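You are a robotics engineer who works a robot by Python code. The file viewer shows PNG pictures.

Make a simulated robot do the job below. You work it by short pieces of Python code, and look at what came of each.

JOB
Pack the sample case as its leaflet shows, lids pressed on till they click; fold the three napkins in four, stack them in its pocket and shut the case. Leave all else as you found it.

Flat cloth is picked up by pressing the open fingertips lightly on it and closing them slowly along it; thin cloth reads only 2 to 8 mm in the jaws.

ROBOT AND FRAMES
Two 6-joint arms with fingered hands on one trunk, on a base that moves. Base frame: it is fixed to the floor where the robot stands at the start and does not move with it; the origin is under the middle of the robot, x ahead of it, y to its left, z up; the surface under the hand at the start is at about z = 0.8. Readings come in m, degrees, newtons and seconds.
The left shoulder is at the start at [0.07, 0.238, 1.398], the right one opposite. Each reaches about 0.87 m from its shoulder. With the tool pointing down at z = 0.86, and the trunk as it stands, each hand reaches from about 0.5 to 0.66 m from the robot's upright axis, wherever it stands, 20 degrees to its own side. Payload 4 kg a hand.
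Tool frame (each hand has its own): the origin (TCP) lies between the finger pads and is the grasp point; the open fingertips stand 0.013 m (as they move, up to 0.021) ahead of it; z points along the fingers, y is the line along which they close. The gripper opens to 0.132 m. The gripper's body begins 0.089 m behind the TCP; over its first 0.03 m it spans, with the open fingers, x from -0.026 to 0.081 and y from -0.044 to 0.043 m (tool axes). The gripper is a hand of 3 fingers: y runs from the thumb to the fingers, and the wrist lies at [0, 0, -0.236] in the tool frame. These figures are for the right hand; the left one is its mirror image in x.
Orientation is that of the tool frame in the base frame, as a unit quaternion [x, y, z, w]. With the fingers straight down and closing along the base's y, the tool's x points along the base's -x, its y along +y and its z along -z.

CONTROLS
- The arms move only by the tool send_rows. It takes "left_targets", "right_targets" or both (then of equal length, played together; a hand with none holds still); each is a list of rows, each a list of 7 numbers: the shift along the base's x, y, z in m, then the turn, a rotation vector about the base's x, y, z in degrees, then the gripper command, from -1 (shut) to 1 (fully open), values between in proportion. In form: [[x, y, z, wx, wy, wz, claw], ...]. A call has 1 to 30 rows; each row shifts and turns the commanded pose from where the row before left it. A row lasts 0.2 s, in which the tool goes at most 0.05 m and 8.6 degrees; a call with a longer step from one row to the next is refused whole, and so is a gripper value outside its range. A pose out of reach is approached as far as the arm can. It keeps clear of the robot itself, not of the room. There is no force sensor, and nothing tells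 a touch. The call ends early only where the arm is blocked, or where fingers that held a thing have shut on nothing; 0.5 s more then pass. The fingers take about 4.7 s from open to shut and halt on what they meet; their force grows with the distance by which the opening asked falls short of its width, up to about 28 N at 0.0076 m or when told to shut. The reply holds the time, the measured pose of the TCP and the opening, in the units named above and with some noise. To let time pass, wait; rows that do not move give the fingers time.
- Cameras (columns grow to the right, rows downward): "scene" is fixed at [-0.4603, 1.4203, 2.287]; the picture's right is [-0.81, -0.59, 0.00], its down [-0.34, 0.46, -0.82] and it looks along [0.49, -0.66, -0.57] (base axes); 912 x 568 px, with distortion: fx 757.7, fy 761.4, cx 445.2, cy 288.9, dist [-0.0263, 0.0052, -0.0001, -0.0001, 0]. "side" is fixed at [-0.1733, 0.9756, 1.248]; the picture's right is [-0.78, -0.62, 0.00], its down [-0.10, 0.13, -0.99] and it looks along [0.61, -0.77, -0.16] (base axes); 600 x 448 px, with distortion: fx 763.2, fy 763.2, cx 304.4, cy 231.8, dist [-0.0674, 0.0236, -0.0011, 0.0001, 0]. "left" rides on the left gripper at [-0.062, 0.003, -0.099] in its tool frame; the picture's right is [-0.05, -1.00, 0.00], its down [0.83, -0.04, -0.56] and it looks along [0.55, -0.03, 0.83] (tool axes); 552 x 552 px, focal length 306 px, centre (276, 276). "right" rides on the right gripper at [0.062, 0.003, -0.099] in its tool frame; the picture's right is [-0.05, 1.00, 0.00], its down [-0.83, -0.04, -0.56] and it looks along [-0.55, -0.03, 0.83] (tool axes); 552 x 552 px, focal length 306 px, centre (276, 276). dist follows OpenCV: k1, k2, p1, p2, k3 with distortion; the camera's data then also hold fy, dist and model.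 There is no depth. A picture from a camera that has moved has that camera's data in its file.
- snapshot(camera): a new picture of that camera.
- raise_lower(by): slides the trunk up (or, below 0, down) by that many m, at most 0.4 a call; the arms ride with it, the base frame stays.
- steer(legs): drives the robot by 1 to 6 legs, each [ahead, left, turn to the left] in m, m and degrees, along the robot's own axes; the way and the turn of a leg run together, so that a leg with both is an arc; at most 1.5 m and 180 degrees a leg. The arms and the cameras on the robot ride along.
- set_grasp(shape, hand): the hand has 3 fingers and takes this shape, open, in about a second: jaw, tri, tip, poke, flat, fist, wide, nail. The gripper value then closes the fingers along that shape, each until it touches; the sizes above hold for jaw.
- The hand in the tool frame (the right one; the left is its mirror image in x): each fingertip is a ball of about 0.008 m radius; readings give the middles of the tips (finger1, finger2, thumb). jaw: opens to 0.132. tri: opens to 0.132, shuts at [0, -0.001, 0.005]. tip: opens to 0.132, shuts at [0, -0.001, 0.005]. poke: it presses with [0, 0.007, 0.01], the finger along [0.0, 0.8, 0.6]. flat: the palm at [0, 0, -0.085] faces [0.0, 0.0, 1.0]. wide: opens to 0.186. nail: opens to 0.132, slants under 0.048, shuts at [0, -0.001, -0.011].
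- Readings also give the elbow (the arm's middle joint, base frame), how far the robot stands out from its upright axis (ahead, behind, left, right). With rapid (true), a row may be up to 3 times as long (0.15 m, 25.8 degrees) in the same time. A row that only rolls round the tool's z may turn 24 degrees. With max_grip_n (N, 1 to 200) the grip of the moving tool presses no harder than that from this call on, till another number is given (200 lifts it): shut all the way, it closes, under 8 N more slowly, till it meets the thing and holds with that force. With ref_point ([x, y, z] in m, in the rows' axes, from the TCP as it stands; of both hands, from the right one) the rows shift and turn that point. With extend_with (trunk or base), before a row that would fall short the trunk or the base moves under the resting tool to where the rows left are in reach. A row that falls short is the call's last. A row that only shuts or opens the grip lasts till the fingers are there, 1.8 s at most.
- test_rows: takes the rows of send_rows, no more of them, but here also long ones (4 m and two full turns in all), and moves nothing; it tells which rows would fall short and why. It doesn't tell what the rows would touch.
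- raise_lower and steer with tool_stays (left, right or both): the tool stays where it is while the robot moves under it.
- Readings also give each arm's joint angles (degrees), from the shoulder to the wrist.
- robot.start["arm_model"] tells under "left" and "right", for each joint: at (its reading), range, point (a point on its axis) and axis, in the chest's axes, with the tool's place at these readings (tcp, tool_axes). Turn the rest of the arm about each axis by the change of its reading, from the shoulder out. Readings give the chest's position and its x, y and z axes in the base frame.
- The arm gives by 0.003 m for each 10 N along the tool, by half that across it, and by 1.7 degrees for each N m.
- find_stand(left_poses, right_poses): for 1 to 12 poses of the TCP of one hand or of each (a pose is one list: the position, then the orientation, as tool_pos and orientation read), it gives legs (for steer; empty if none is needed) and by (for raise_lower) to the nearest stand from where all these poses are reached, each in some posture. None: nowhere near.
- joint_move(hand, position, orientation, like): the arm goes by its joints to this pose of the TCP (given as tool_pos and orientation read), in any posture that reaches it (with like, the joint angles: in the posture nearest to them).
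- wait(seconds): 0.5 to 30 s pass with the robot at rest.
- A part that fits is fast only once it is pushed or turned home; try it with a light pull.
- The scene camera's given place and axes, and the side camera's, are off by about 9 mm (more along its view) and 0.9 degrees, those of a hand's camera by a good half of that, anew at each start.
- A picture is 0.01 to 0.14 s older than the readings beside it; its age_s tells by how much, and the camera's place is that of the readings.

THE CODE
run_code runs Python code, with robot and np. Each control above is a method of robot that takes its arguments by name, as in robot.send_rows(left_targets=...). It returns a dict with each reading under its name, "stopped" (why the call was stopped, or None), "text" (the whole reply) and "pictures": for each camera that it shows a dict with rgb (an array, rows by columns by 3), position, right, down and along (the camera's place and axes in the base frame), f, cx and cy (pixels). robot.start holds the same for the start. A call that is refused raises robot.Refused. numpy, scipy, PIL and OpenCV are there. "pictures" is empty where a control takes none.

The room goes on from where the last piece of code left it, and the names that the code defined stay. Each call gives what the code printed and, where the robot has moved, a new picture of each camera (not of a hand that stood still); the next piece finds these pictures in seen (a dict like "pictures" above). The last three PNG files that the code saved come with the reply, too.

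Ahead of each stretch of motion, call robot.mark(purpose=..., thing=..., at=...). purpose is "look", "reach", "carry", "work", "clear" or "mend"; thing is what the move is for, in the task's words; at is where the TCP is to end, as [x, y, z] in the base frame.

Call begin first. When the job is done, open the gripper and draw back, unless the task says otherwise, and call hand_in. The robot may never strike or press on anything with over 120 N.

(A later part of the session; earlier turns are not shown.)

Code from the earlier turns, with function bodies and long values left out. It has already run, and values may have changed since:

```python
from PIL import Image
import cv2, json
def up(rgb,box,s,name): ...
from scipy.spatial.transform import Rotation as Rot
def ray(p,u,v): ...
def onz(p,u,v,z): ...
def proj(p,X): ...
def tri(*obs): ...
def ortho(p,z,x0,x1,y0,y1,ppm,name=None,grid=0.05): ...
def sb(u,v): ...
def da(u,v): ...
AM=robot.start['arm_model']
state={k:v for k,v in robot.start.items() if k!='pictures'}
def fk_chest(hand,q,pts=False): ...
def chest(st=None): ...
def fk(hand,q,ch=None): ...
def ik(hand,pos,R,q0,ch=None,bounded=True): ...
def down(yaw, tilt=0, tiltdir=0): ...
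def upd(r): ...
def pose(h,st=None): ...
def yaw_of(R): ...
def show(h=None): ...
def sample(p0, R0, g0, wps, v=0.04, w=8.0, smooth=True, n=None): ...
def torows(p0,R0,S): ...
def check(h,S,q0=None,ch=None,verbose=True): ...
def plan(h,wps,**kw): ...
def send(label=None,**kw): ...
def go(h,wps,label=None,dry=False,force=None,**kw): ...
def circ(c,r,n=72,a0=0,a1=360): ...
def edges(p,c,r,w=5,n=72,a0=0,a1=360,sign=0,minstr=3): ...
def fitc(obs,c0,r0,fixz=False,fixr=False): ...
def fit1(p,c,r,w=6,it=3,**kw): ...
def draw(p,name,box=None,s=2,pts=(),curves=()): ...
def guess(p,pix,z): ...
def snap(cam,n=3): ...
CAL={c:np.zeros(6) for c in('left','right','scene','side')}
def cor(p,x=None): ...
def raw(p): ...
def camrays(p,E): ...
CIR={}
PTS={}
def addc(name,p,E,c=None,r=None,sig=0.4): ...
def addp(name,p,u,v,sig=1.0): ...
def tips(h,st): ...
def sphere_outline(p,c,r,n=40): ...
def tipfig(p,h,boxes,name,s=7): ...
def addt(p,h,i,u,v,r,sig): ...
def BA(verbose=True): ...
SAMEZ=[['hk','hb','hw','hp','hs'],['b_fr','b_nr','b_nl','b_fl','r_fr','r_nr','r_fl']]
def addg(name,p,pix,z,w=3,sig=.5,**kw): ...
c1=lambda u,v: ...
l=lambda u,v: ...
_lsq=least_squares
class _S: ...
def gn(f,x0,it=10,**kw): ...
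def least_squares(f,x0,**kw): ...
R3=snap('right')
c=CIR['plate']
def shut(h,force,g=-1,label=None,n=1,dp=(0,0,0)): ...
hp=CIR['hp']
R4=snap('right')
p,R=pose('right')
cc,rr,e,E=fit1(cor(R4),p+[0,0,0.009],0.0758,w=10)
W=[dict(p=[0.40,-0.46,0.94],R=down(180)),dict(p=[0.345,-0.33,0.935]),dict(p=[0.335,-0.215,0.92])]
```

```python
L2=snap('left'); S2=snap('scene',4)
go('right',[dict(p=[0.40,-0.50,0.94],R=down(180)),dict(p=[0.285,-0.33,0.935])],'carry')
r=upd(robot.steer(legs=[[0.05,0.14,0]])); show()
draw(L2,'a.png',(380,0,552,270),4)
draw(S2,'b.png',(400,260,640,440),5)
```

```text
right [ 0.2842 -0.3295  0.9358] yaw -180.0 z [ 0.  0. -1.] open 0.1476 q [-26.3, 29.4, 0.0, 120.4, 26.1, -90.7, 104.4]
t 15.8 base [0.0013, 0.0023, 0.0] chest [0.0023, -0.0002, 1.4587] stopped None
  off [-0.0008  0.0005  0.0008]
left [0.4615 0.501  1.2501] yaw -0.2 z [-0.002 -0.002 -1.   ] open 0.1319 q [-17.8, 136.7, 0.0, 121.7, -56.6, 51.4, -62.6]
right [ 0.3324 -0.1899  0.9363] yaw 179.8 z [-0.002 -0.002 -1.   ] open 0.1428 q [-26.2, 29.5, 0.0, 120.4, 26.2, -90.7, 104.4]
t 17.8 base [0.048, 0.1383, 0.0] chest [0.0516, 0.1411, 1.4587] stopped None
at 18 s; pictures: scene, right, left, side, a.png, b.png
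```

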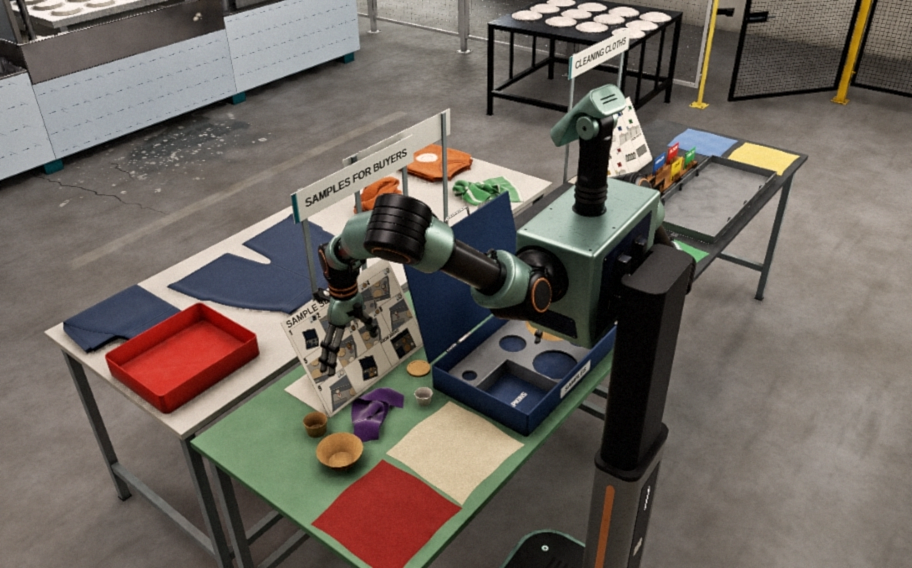

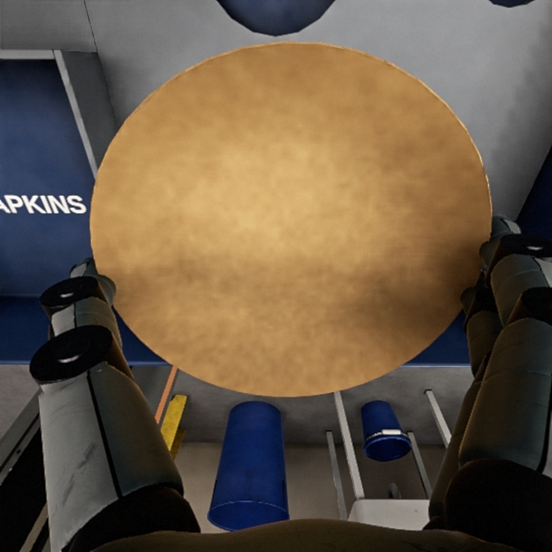

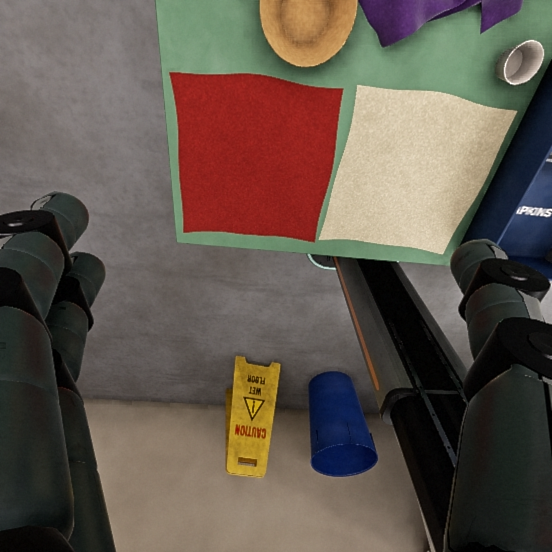

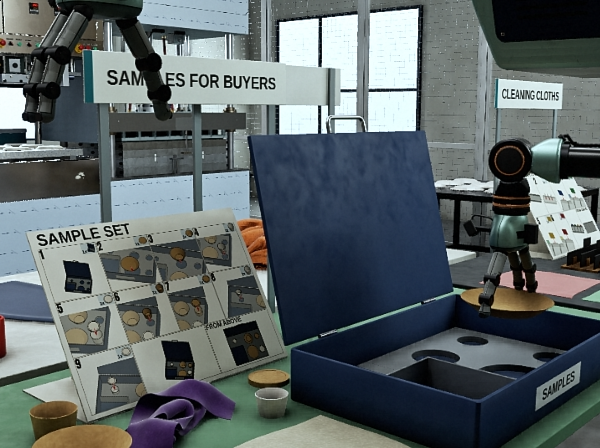

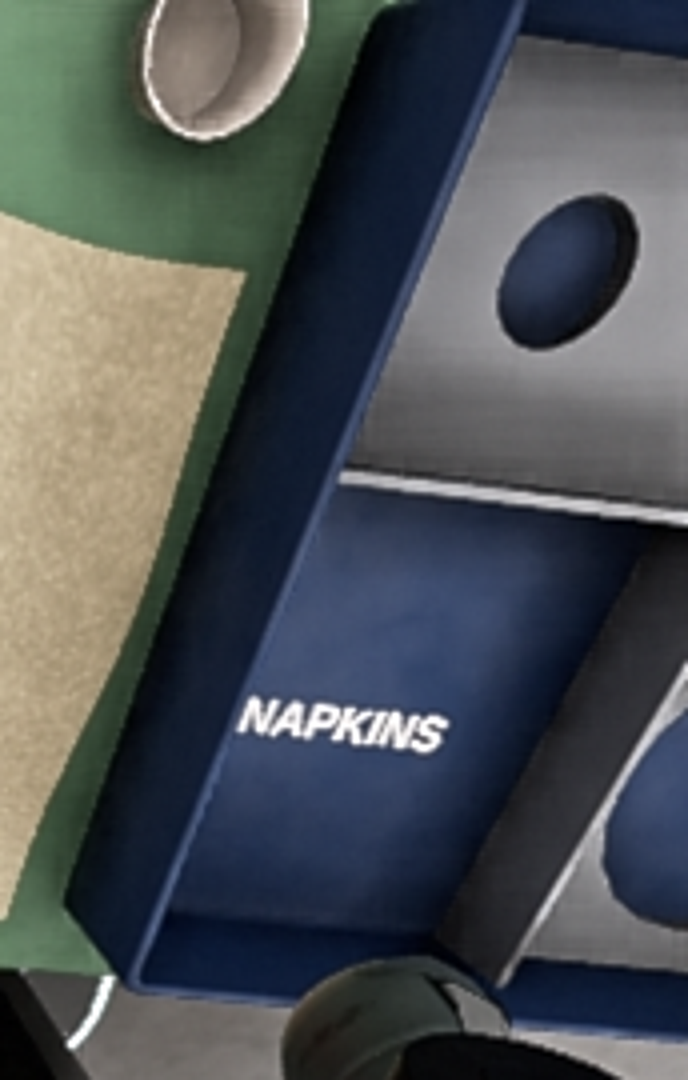

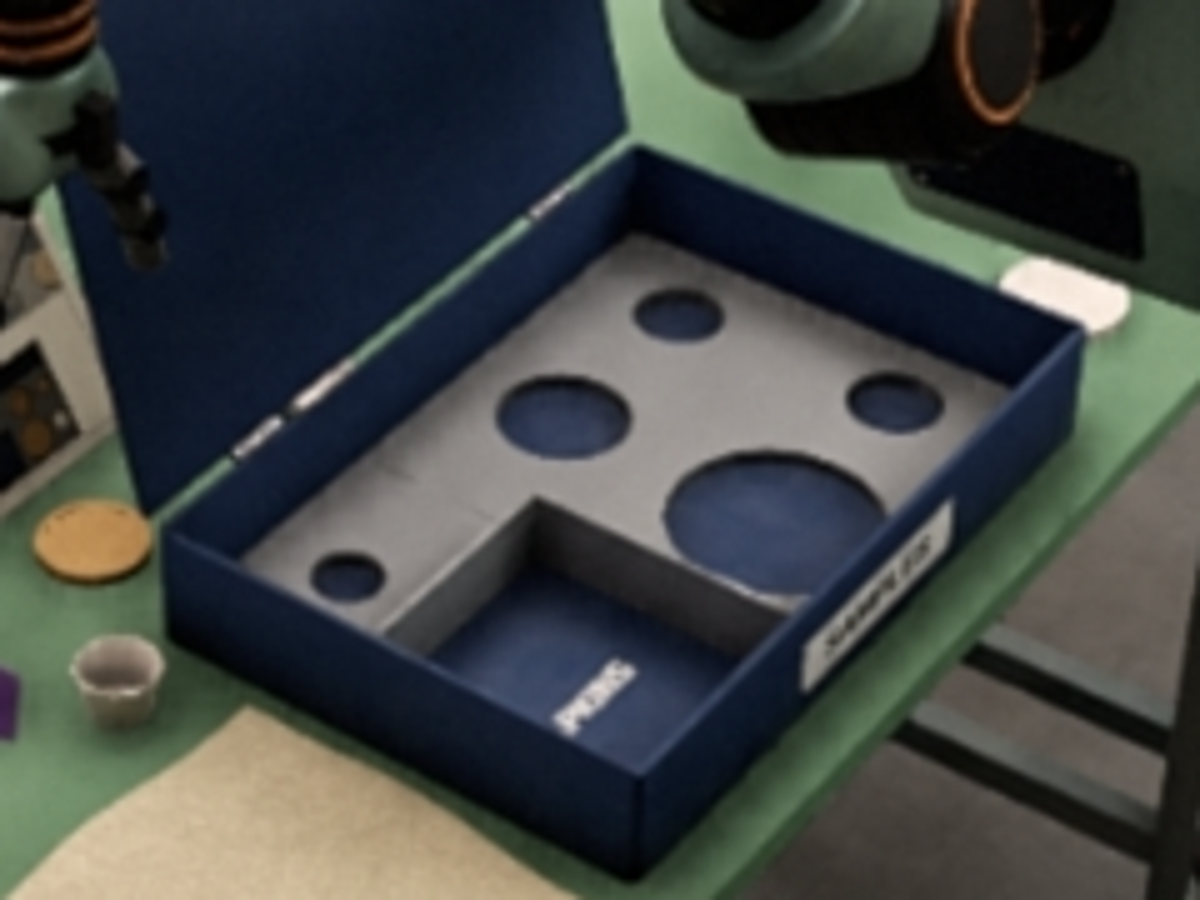

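```python
R5=snap('right'); L3=snap('left'); D3=snap('side',3)
def addn(name,p,w=3,sig=.5,c=None,**kw):
    q=cor(p); c=CIR[name] if c is None else c; cc,r,e,E=fit1(q,c[:3],c[3],w=w,**kw); addc(name,p,E,cc,r,sig); print(name,p['cam'],(cc-c[:3]).round(4),round(r,4),round(e,2),len(E)); return E
def corner(p,u,v,w=4):
    g=cv2.cvtColor(p['rgb'],cv2.COLOR_RGB2LAB).astype(np.float32); g=g[...,0]+2*np.abs(g[...,1]-105)
    c=cv2.cornerSubPix(np.ascontiguousarray(g),np.array([[[u,v]]],np.float32),(w,w),(-1,-1),(3,40,.01))[0,0]
    return c
for p in(L2,L3):
    for n in SAMEZ[1]:
        uv=proj(cor(p),PTS[n])[0]; c=corner(p,*uv,3); print(n,(c-uv).round(1),end=' ')
        if np.abs(c-uv).max()<3: addp(n,p,*c,.7)
    print()
E1=addn('hs',L2,sign=1)
a4=lambda u,v:(380+u/4-.375,v/4-.375)
addc('hp',L2,[a4(*q) for q in[(660,735),(622,785),(604,845),(612,890),(645,920),(680,929)]],sig=.6)
E2=addn('hb',R5,sign=1,a0=140,a1=220,it=1)
def fit6(p,E,c,r,fixr=True):
    D=np.array([ray(p,*q) for q in E]); o=p['position']
    def f(x):
        n=np.array([x[3],x[4],1.]); n/=np.linalg.norm(n); X=o+D*(((x[:3]-o)@n)/(D@n))[:,None]
        return (np.linalg.norm(X-x[:3],axis=1)-r)*1000
    s=_lsq(f,[*c,0,0],loss='soft_l1',f_scale=.3,x_scale=[1e-3]*3+[1e-2]*2); return s.x[:3],np.degrees(s.x[3:]),np.median(np.abs(s.fun))
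for P_ in(R4,R5):
    p,R=pose('right',P_['state']); cc,rr,e,E=fit1(cor(P_),p+[0,0,0.009],0.075,w=10); c6,t6,e6=fit6(cor(P_),E,cc,0.0758); print('in hand',c6-p,t6,e6,rr)
print(state['right_fingertips'])
BA(1)
draw(cor(R5),'a.png',s=2,pts=[E,E2],curves=[circ(CIR[n],CIR[n][3]) for n in('hp','hb','hk')])
draw(D3,'b.png',(420,220,600,400),5)
```

```text
b_fr [ 0.1 -0.2] b_nr [-0.4  0.3] b_nl [-0.8  0.1] b_fl [-0.4 -0.3] r_fr [-1.6  1.2] r_nr [ 0. -0.] r_fl [ 1.2 -0.5] 
b_fr [-0.1  0.6] b_nr [-0.6  0.1] b_nl [-0.3  0.2] b_fl [-0.2  0.3] r_fr [-0.1  1.7] r_nr [-2.   0.5] r_fl [1.6 0. ] 
hs left [-0.0016  0.0027  0.    ] 0.0228 0.02 72
hb right [0.0008 0.0003 0.    ] 0.042 0.1 41
in hand [0.0001 0.0025 0.0057] [1.9002 0.1525] 0.12803289610621715 0.07439195845610107
in hand [-0.      0.0028  0.0045] [0.4338 0.2581] 0.12149182640128209 0.07269163361799487
[[0.0117, 0.0797, 0.0018], [-0.0124, 0.0788, 0.0037], [0.0002, -0.0816, -0.0004]]
left [ 0.17 -0.3   7.19 -0.39  0.22  0.27] +- [0.76 0.89 0.93 0.23 0.14 0.16]
right [-6.51 -1.55 -8.91 -0.11  0.   -0.39] +- [0.51 0.68 0.77 0.1  0.11 0.1 ]
scene [ 4.43 -3.3  11.07  0.44  0.1   1.33] +- [7.04 6.82 6.14 0.17 0.17 0.19]
side [ 2.05  2.13  1.42  0.43 -0.25  0.07] +- [5.8  6.51 5.42 0.32 0.23 0.48]
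plate [ 0.5329 -0.5456  0.8201  0.0758] +- [0.4 0.4 1.1 0.2]
wlid [ 0.264  -0.4843  0.8079  0.0413] +- [2.9 0.8 2.4 0.4]
wcup [ 0.2428 -0.6583  0.8658  0.0385] +- [3.5 1.4 2.1 0.4]
hk [ 0.454  -0.3179  0.8168  0.0293] +- [0.4 0.4 1.1 0.1]
hb [ 0.461  -0.1883  0.8168  0.0423] +- [0.5 0.5 1.1 0.2]
hw [ 0.2994 -0.3149  0.8168  0.0302] +- [0.9 1.  1.1 0.4]
hs [0.4878 0.0105 0.8168 0.0228] +- [1.1 1.1 1.2 0.2]
hp [ 0.3052 -0.1751  0.8168  0.0663] +- [1.  1.2 1.2 0.6]
klid [0.6354 0.0623 0.813  0.0352] +- [4.1 4.8 5.1 0.5]
scup [0.5411 0.1608 0.8345 0.025 ] +- [3.3 3.9 4.5 0.5]
kcup [0.7079 0.4246 0.8477 0.0316] +- [6.4 5.1 7.4 0.5]
bowl [0.5832 0.4662 0.8474 0.0603] +- [5.1 4.3 6.5 0.5]
r_fl [0.5089 0.6559 0.8007] +- [2.2 1.7 1.7]
r_fr [0.499  0.3978 0.8005] +- [1.6 1.  1.8]
r_nr [0.2377 0.4106 0.8005] +- [2.1 1.1 1.7]
b_fl [0.5049 0.3773 0.8005] +- [1.6 1.  1.8]
b_nl [0.2437 0.4032 0.8006] +- [2.  1.1 1.7]
b_fr [0.4825 0.1181 0.8005] +- [1.2 1.3 1.7]
b_nr [0.2214 0.1438 0.8005] +- [1.7 1.4 1.8]
pocket [ 0.4135 -0.075   0.8552] +- [3.3 5.4 3.3]
cbl_top [0.5535 0.098  0.8845] +- [6.8 8.1 5.8]
cfl_top [0.2312 0.1166 0.8827] +- [2.  2.7 3. ]
lid_br [ 0.5347 -0.3874  0.8893] +- [1.7 0.8 2.7]
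foam_br [ 0.5233 -0.377   0.8181] +- [5.5 9.8 5.1]
hk_c [ 0.454  -0.3179  0.8168] +- [0.6 0.6 1.3]
klid_c [0.6354 0.0623 0.813 ] +- [4.9 5.8 5.1]
scup_c [0.5415 0.1626 0.8345] +- [4.1 4.9 4.4]
kcup_c [0.7079 0.4247 0.8477] +- [7.1 5.4 7.3]
bowl_c [0.5833 0.4665 0.8474] +- [5.8 4.7 6.4]
at 18 s; pictures: a.png, b.png
```

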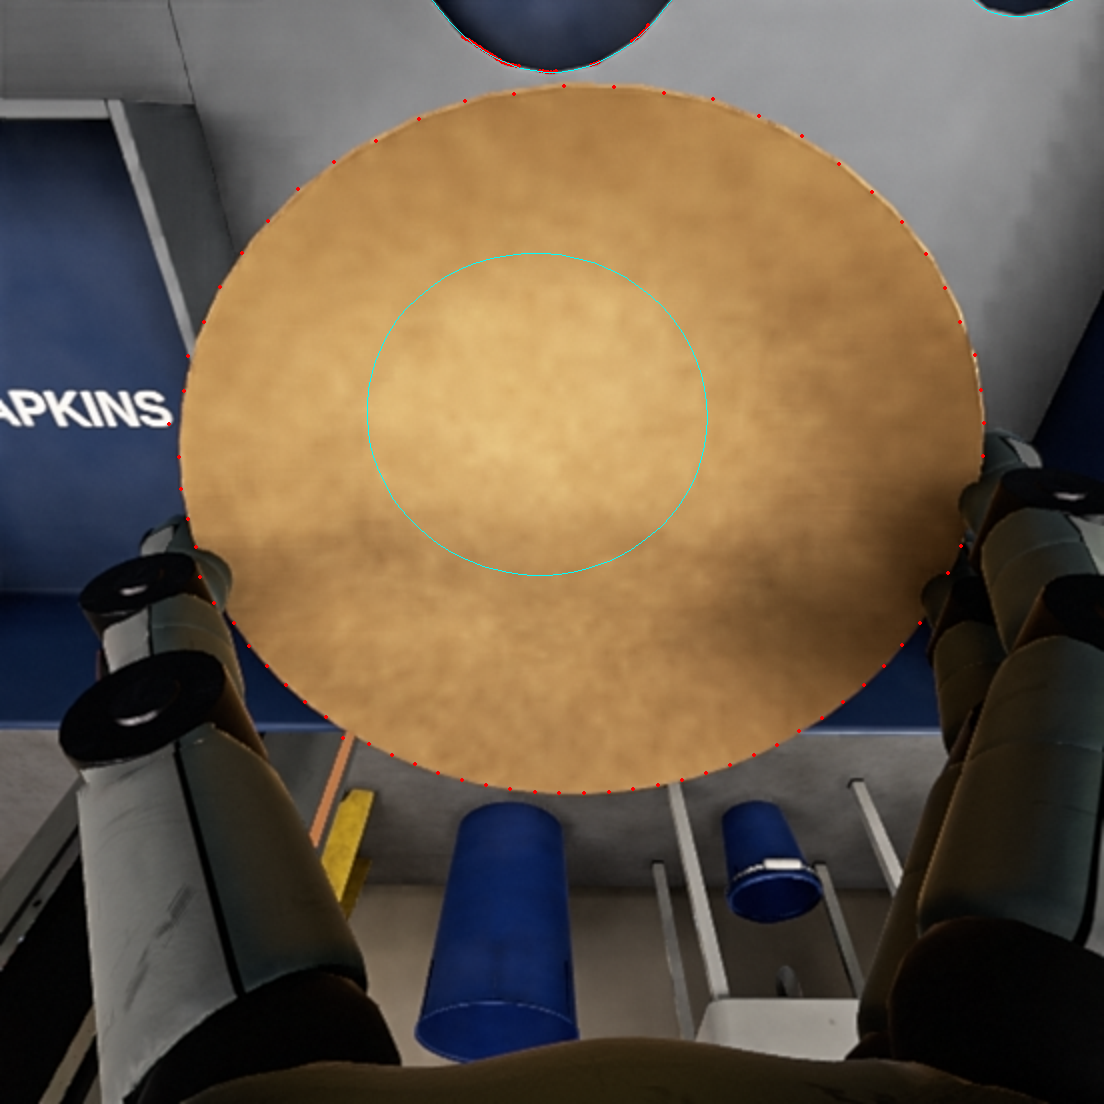

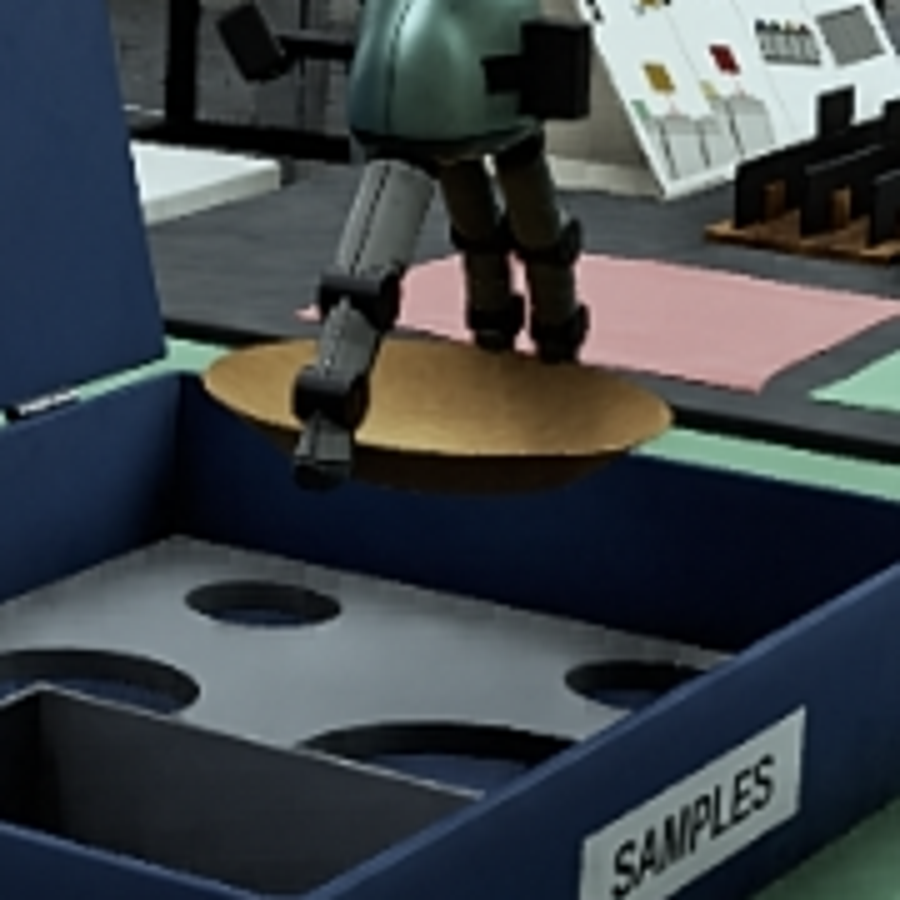

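```python
hp=CIR['hp']; T=np.array([hp[0],hp[1]-0.0028,0.8295])
go('right',[dict(p=T+[0.004,-0.003,0.06],R=down(180)),dict(p=T+[0,0,0.02],v=0.03),dict(p=T,v=0.012)],'plate in')
robot.mark(purpose='clear',thing='plate',at=[T[0]+.01,T[1]-.02,0.96])
send('x',right_targets=[[0,0,0,0,0,0,0.76]]); show('right')
```

```text
right [ 0.3041 -0.1791  0.8293] yaw 179.9 z [-0.002  0.    -1.   ] open 0.1425 q [-27.0, 16.7, 0.0, 103.2, 15.4, -75.7, 93.8]
t 19.2 base [0.0479, 0.138, 0.0] chest [0.0501, 0.1394, 1.4587] stopped None
  off [-0.0011 -0.0012 -0.0002]
right [ 0.305  -0.1792  0.8287] yaw 179.9 z [ 0. -0. -1.] open 0.1639 q [-26.8, 16.7, 0.0, 103.0, 15.3, -75.7, 93.8]
t 21.2 base [0.0479, 0.1381, 0.0] chest [0.0502, 0.1392, 1.4587] stopped None
at 21 s; pictures: scene, right, side
```

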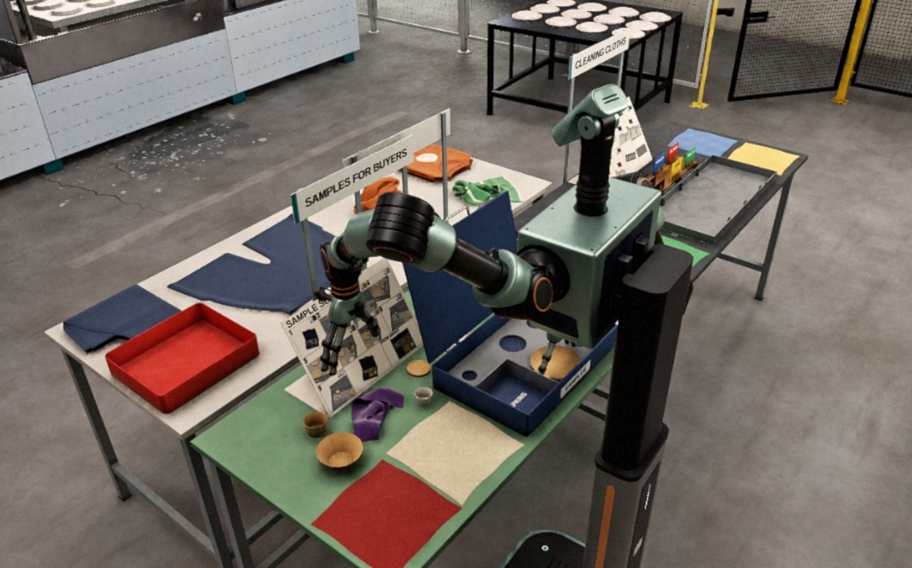

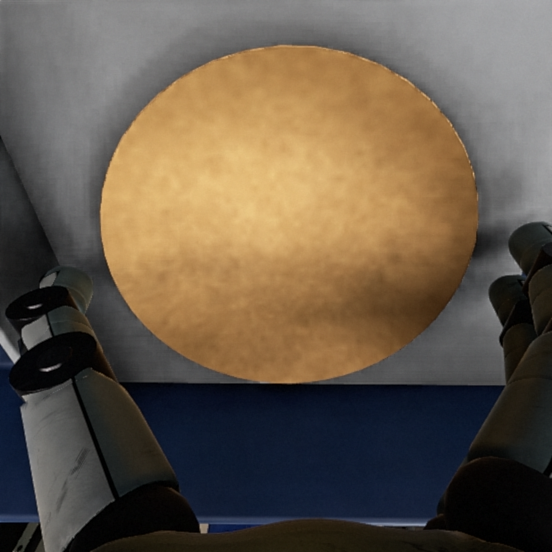

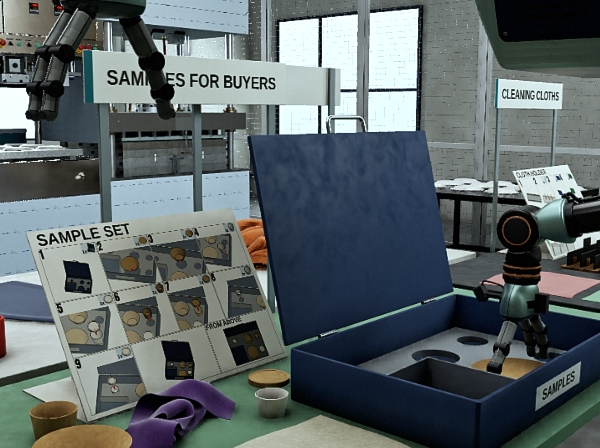

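```python
R6=snap('right'); cc,rr,e,E=fit1(cor(R6),np.r_[hp[:2],0.826],0.0758,w=10); print(fit6(cor(R6),E,cc,0.0758))
go('right',[dict(p=[0.305,-0.18,0.89],R=down(180)),dict(p=[0.32,-0.18,0.97],g=0.76)],'up')
def sols(h,pos,R,ch=None,N=24):
    rng=np.random.default_rng(0); rg=np.array(AM[h]['range']); out=[]
    for i in range(N):
        q,e=ik(h,pos,R,rng.uniform(rg[:,0],rg[:,1]),ch)
        if e<0.05 and not any(np.abs(q-o).max()<2 for o in out): out.append(q)
    return out
TL=np.array([0.565,0.47,0.99]); q0=np.array(state['left_joint angles'])
for q in sols('left',TL,down(100)):
    print(q.round())
    for s in np.linspace(0,1,7):
        p,R,o=fk('left',q0+(q-q0)*s); print('   ',p.round(2),R[:,2].round(2),'wrist',o[5].round(2))
def sc(u,v,box,s): return (box[0]+(u+.5)/s-.5,box[1]+(v+.5)/s-.5)
S3=snap('scene',4); D3=snap('side',4)
draw(S3,'a.png',(380,170,540,390),5); draw(D3,'b.png',(220,100,470,370),4)
```

```text
(array([ 0.3048, -0.1766,  0.8248]), array([0.4256, 0.1458]), np.float64(0.10813863113724731))
right [ 0.3199 -0.1798  0.9704] yaw -179.7 z [ 0.002 -0.002 -1.   ] open 0.1639 q [-28.5, 32.4, 0.0, 128.2, 28.1, -94.7, 109.0]
t 22.7 base [0.0479, 0.1381, 0.0] chest [0.0503, 0.1389, 1.4587] stopped None
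  off [-0.0001  0.0002  0.0004]
[  20.   14.    0.   84.   14. -104. -171.]
    [0.46 0.5  1.25] [ 0.  0. -1.] wrist [0.46 0.5  1.49]
    [0.59 0.46 1.32] [ 0.56 -0.46 -0.69] wrist [0.46 0.57 1.49]
    [0.68 0.54 1.43] [ 0.94 -0.32 -0.11] wrist [0.46 0.62 1.45]
    [0.69 0.7  1.43] [0.96 0.24 0.13] wrist [0.46 0.65 1.4 ]
    [0.66 0.79 1.28] [ 0.73  0.65 -0.2 ] wrist [0.49 0.63 1.33]
    [0.62 0.7  1.08] [ 0.4   0.53 -0.75] wrist [0.52 0.57 1.26]
    [0.57 0.47 0.99] [-0. -0. -1.] wrist [0.57 0.47 1.23]
at 23 s; pictures: scene, right, side, a.png, b.png
```

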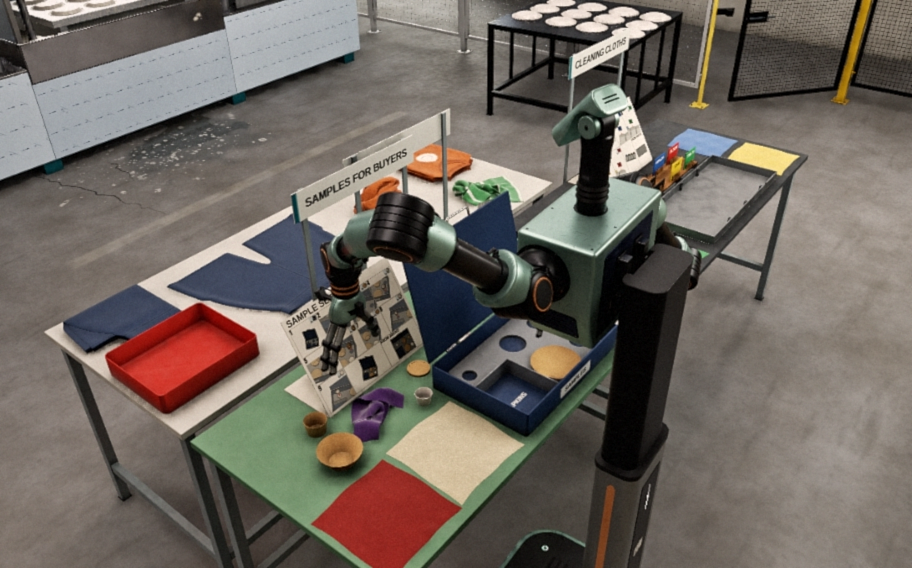

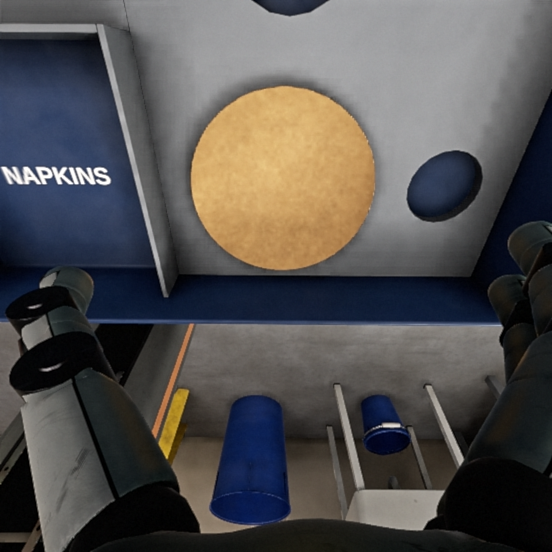

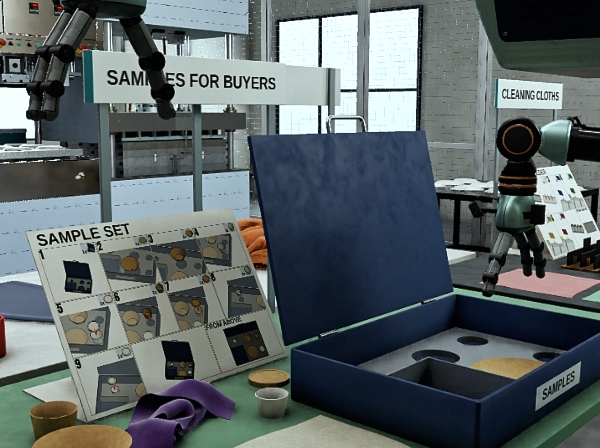

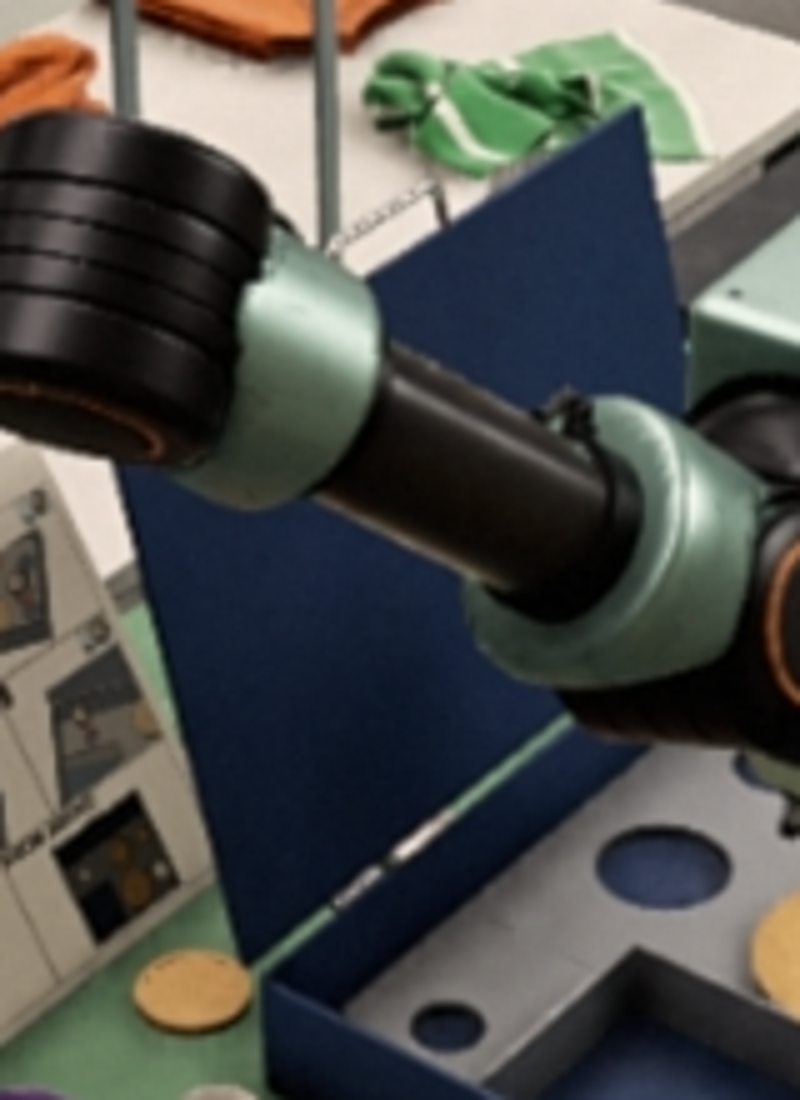

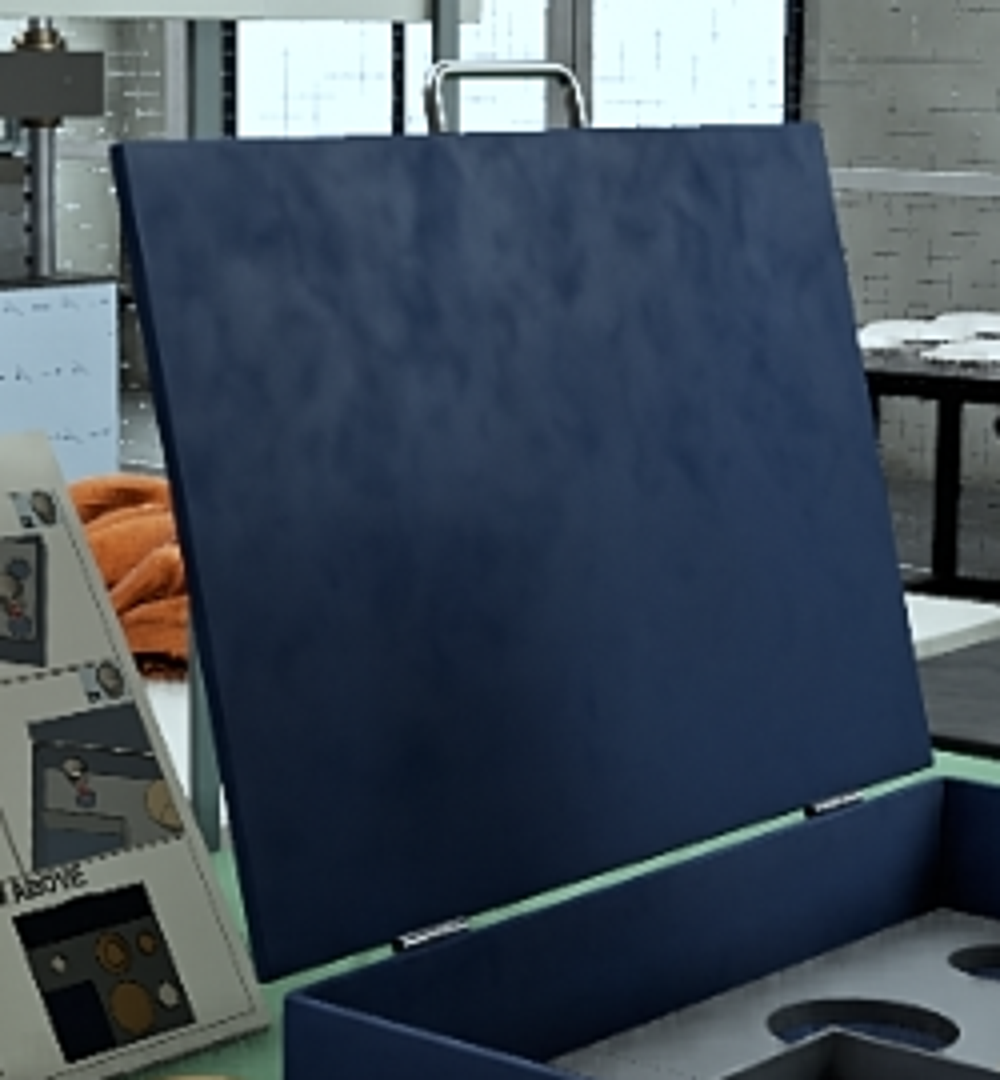

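```python
def quat(R): return [float(x) for x in Rot.from_matrix(R).as_quat()]
robot.mark(purpose='reach',thing='bowl',at=[0.583,0.466,0.84])
qL=sols('left',TL,down(92))[0]; print(qL.round())
try:
    r=upd(robot.joint_move(hand='left',position=[float(x) for x in TL],orientation=quat(down(92)),like=[float(x) for x in qL])); show('left')
    upd(robot.set_grasp(shape='wide',hand='left'))
except robot.Refused as e: print('refused',e)
```

```text
Traceback (most recent call last):
  File "code22", line 4, in <module>
    qL=sols('left',TL,down(92))[0]; print(qL.round())
       ~~~~~~~~~~~~~~~~~~~~~~~~^^^
IndexError: list index out of range
at 23 s; pictures: none, as the robot has not moved
```

```python
qL=sols('left',TL,down(106))[0]; print(qL.round())
try:
    r=upd(robot.joint_move(hand='left',position=[float(x) for x in TL],orientation=quat(down(106)),like=[float(x) for x in qL])); show('left')
    upd(robot.set_grasp(shape='wide',hand='left'))
except robot.Refused as e: print('refused',e)
```

```text
[  20.   14.    0.   84.   14. -104. -165.]
left [0.5648 0.4703 0.9898] yaw 106.3 z [-0.003 -0.    -1.   ] open 0.1319 q [19.4, 14.6, 0.0, 84.9, 14.3, -104.4, -165.0]
t 28.7 base [0.0479, 0.1381, 0.0] chest [0.0507, 0.1384, 1.4589] stopped None
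at 30 s; pictures: scene, left, side
```

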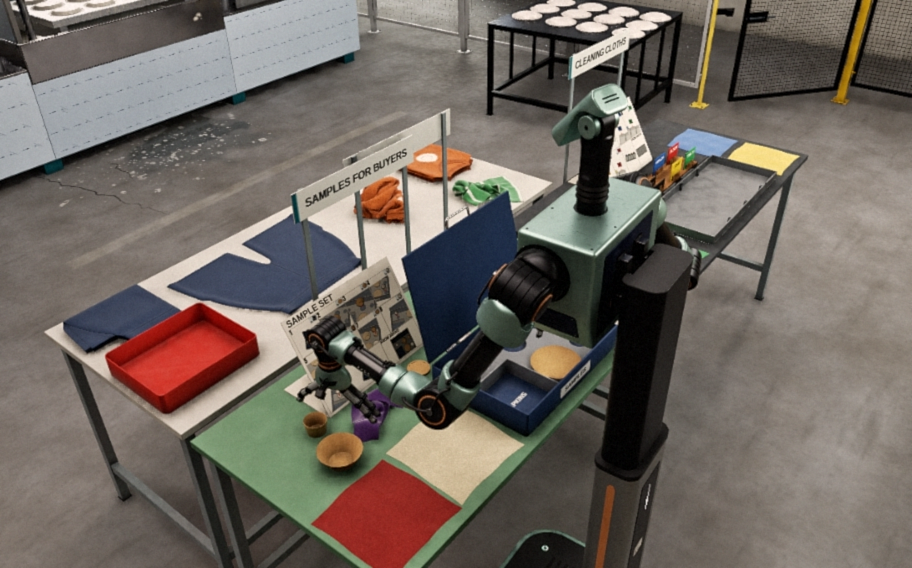

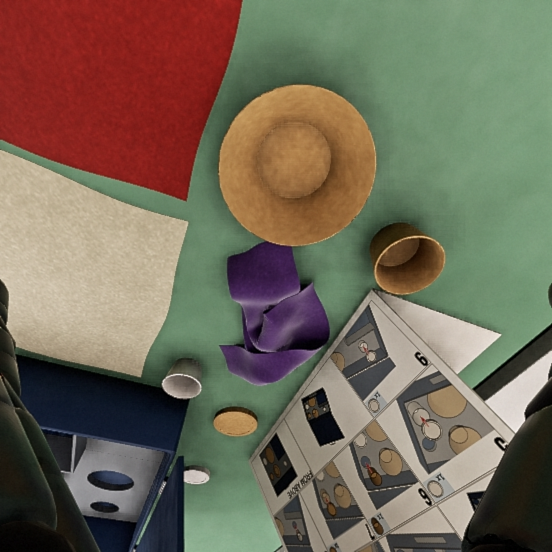

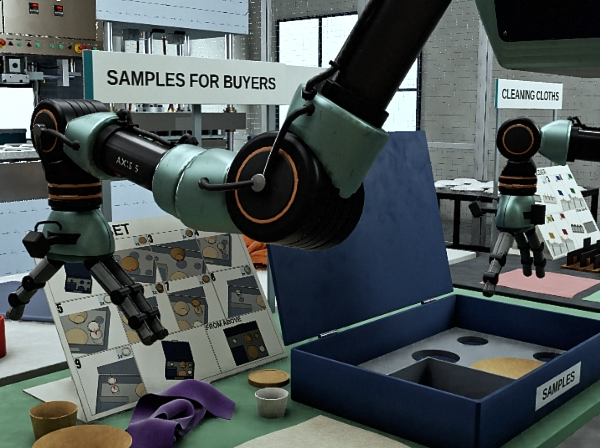

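```python
L4=snap('left',4); R7=snap('right'); S4=snap('scene',4)
addn('hw',R7,sign=1); addn('hb',R7,sign=1,a0=140,a1=220,it=1)
Eb=addg('bowl',L4,[(219,166),(298,85),(376,160),(298,245)],.845,w=3)
Ek=addg('kcup',L4,[(374,265),(412,236),(445,262),(406,294)],.847,w=2)
Es=addg('scup',L4,[(162,386),(182,373),(201,385),(181,399)],.834,w=1.5)
El=addg('klid',L4,[(213,423),(236,411),(258,423),(235,436)],.812,w=1.5)
Em=addg('slid',L4,[(184,477),(197,470),(210,477),(197,484)],.810,w=1,it=1)
for n,uv in(('r_fr',(188,200)),('b_fl',(188,222)),('b_fr',(141,376))):
    c=corner(L4,*uv,3); print(n,c,proj(cor(L4),PTS[n])); addp(n,L4,*c,.7)
BA(1)
draw(cor(L4),'a.png',(130,200,470,552),4,curves=[circ(CIR[n],CIR[n][3]) for n in('bowl','kcup','scup','klid','slid','hb','hk')])
draw(S4,'b.png',(270,180,540,430),5)
I=Image.fromarray(L4['rgb']).crop((240,280,552,552)).rotate(180+35,expand=True,resample=Image.BICUBIC); I.resize((I.width*3,I.height*3),Image.BICUBIC).save('c.png')
```

```text
hw right [0.001  0.0006 0.    ] 0.0306 0.02 72
hb right [0.0004 0.0008 0.    ] 0.0418 0.1 57
bowl left [0.5835 0.4665 0.845 ] 0.0602 0.13 72
kcup left [0.7093 0.424  0.847 ] 0.0313 0.37 69
scup left [0.5416 0.164  0.834 ] 0.0257 0.3 64
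klid left [0.6375 0.0629 0.812 ] 0.0351 0.39 72
slid left [ 0.6157 -0.144   0.81  ] 0.0273 1.13 28
r_fr [188. 200.] [[185.4448 202.6003]]
b_fl [187.756  221.3086] [[187.8887 223.1392]]
b_fr [139.998 377.053] [[140.5804 376.858 ]]
left [ 0.28  0.84  7.56 -0.23  0.16  0.18] +- [0.66 0.78 0.77 0.11 0.11 0.09]
right [-6.35 -1.81 -8.42 -0.12 -0.04 -0.32] +- [0.49 0.64 0.72 0.1  0.1  0.08]
scene [ 9.55  2.32  8.12  0.57 -0.03  1.42] +- [6.02 5.59 4.05 0.14 0.15 0.1 ]
side [ 0.29  0.82  2.31  0.28 -0.23 -0.23] +- [5.25 5.66 4.31 0.27 0.22 0.26]
plate [ 0.5328 -0.5457  0.8195  0.0758] +- [0.4 0.4 1.  0.2]
wlid [ 0.2642 -0.484   0.8074  0.0413] +- [2.9 0.7 2.4 0.4]
wcup [ 0.2426 -0.6579  0.8653  0.0385] +- [3.4 1.3 2.1 0.4]
hk [ 0.4542 -0.3178  0.816   0.0293] +- [0.4 0.4 0.9 0.1]
hb [ 0.4614 -0.1881  0.816   0.0424] +- [0.4 0.5 0.9 0.2]
hw [ 0.2995 -0.3147  0.8159  0.0306] +- [0.5 0.6 1.  0.1]
hs [0.488  0.0108 0.8159 0.0228] +- [0.8 0.9 1.  0.2]
hp [ 0.3053 -0.1746  0.816   0.0662] +- [0.8 1.1 1.  0.6]
klid [0.6386 0.0594 0.8091 0.0352] +- [1.2 1.7 1.6 0.3]
scup [0.5421 0.1606 0.8316 0.0257] +- [0.8 1.2 1.3 0.2]
kcup [0.7128 0.4215 0.8419 0.0319] +- [1.8 1.3 2.5 0.3]
bowl [0.5836 0.466  0.8451 0.0602] +- [0.7 0.7 1.5 0.3]
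slid [0.4452 1.4596 1.4673 0.0376] +- [ 4732.3 44347.4 18216.3  1780.4]
r_fl [0.5089 0.6577 0.7994] +- [0.9 1.  1.4]
r_fr [0.4993 0.3988 0.799 ] +- [0.6 0.6 1.4]
r_nr [0.2371 0.4113 0.7992] +- [1.  0.8 1.4]
b_fl [0.505  0.378  0.7992] +- [0.6 0.6 1.4]
b_nl [0.2431 0.4039 0.7992] +- [1.  0.8 1.4]
b_fr [0.4826 0.1182 0.7993] +- [0.7 1.1 1.4]
b_nr [0.2212 0.144  0.7992] +- [1.1 1.2 1.4]
pocket [ 0.4136 -0.0744  0.8544] +- [3.2 5.4 3.2]
cbl_top [0.5549 0.0969 0.882 ] +- [6.4 7.7 5. ]
cfl_top [0.2313 0.1172 0.8826] +- [1.8 2.6 2.8]
lid_br [ 0.5353 -0.3875  0.8879] +- [1.6 0.8 2.5]
foam_br [ 0.5245 -0.3785  0.8163] +- [5.4 9.7 5. ]
hk_c [ 0.4542 -0.3177  0.816 ] +- [0.6 0.6 1.1]
klid_c [0.6383 0.0594 0.8091] +- [2.4 2.7 1.7]
scup_c [0.5431 0.1611 0.8316] +- [2.  2.2 1.5]
kcup_c [0.7129 0.4218 0.842 ] +- [3.1 2.3 2.6]
bowl_c [0.5836 0.4666 0.845 ] +- [2.  1.7 1.7]
at 30 s; pictures: a.png, b.png, c.png
```

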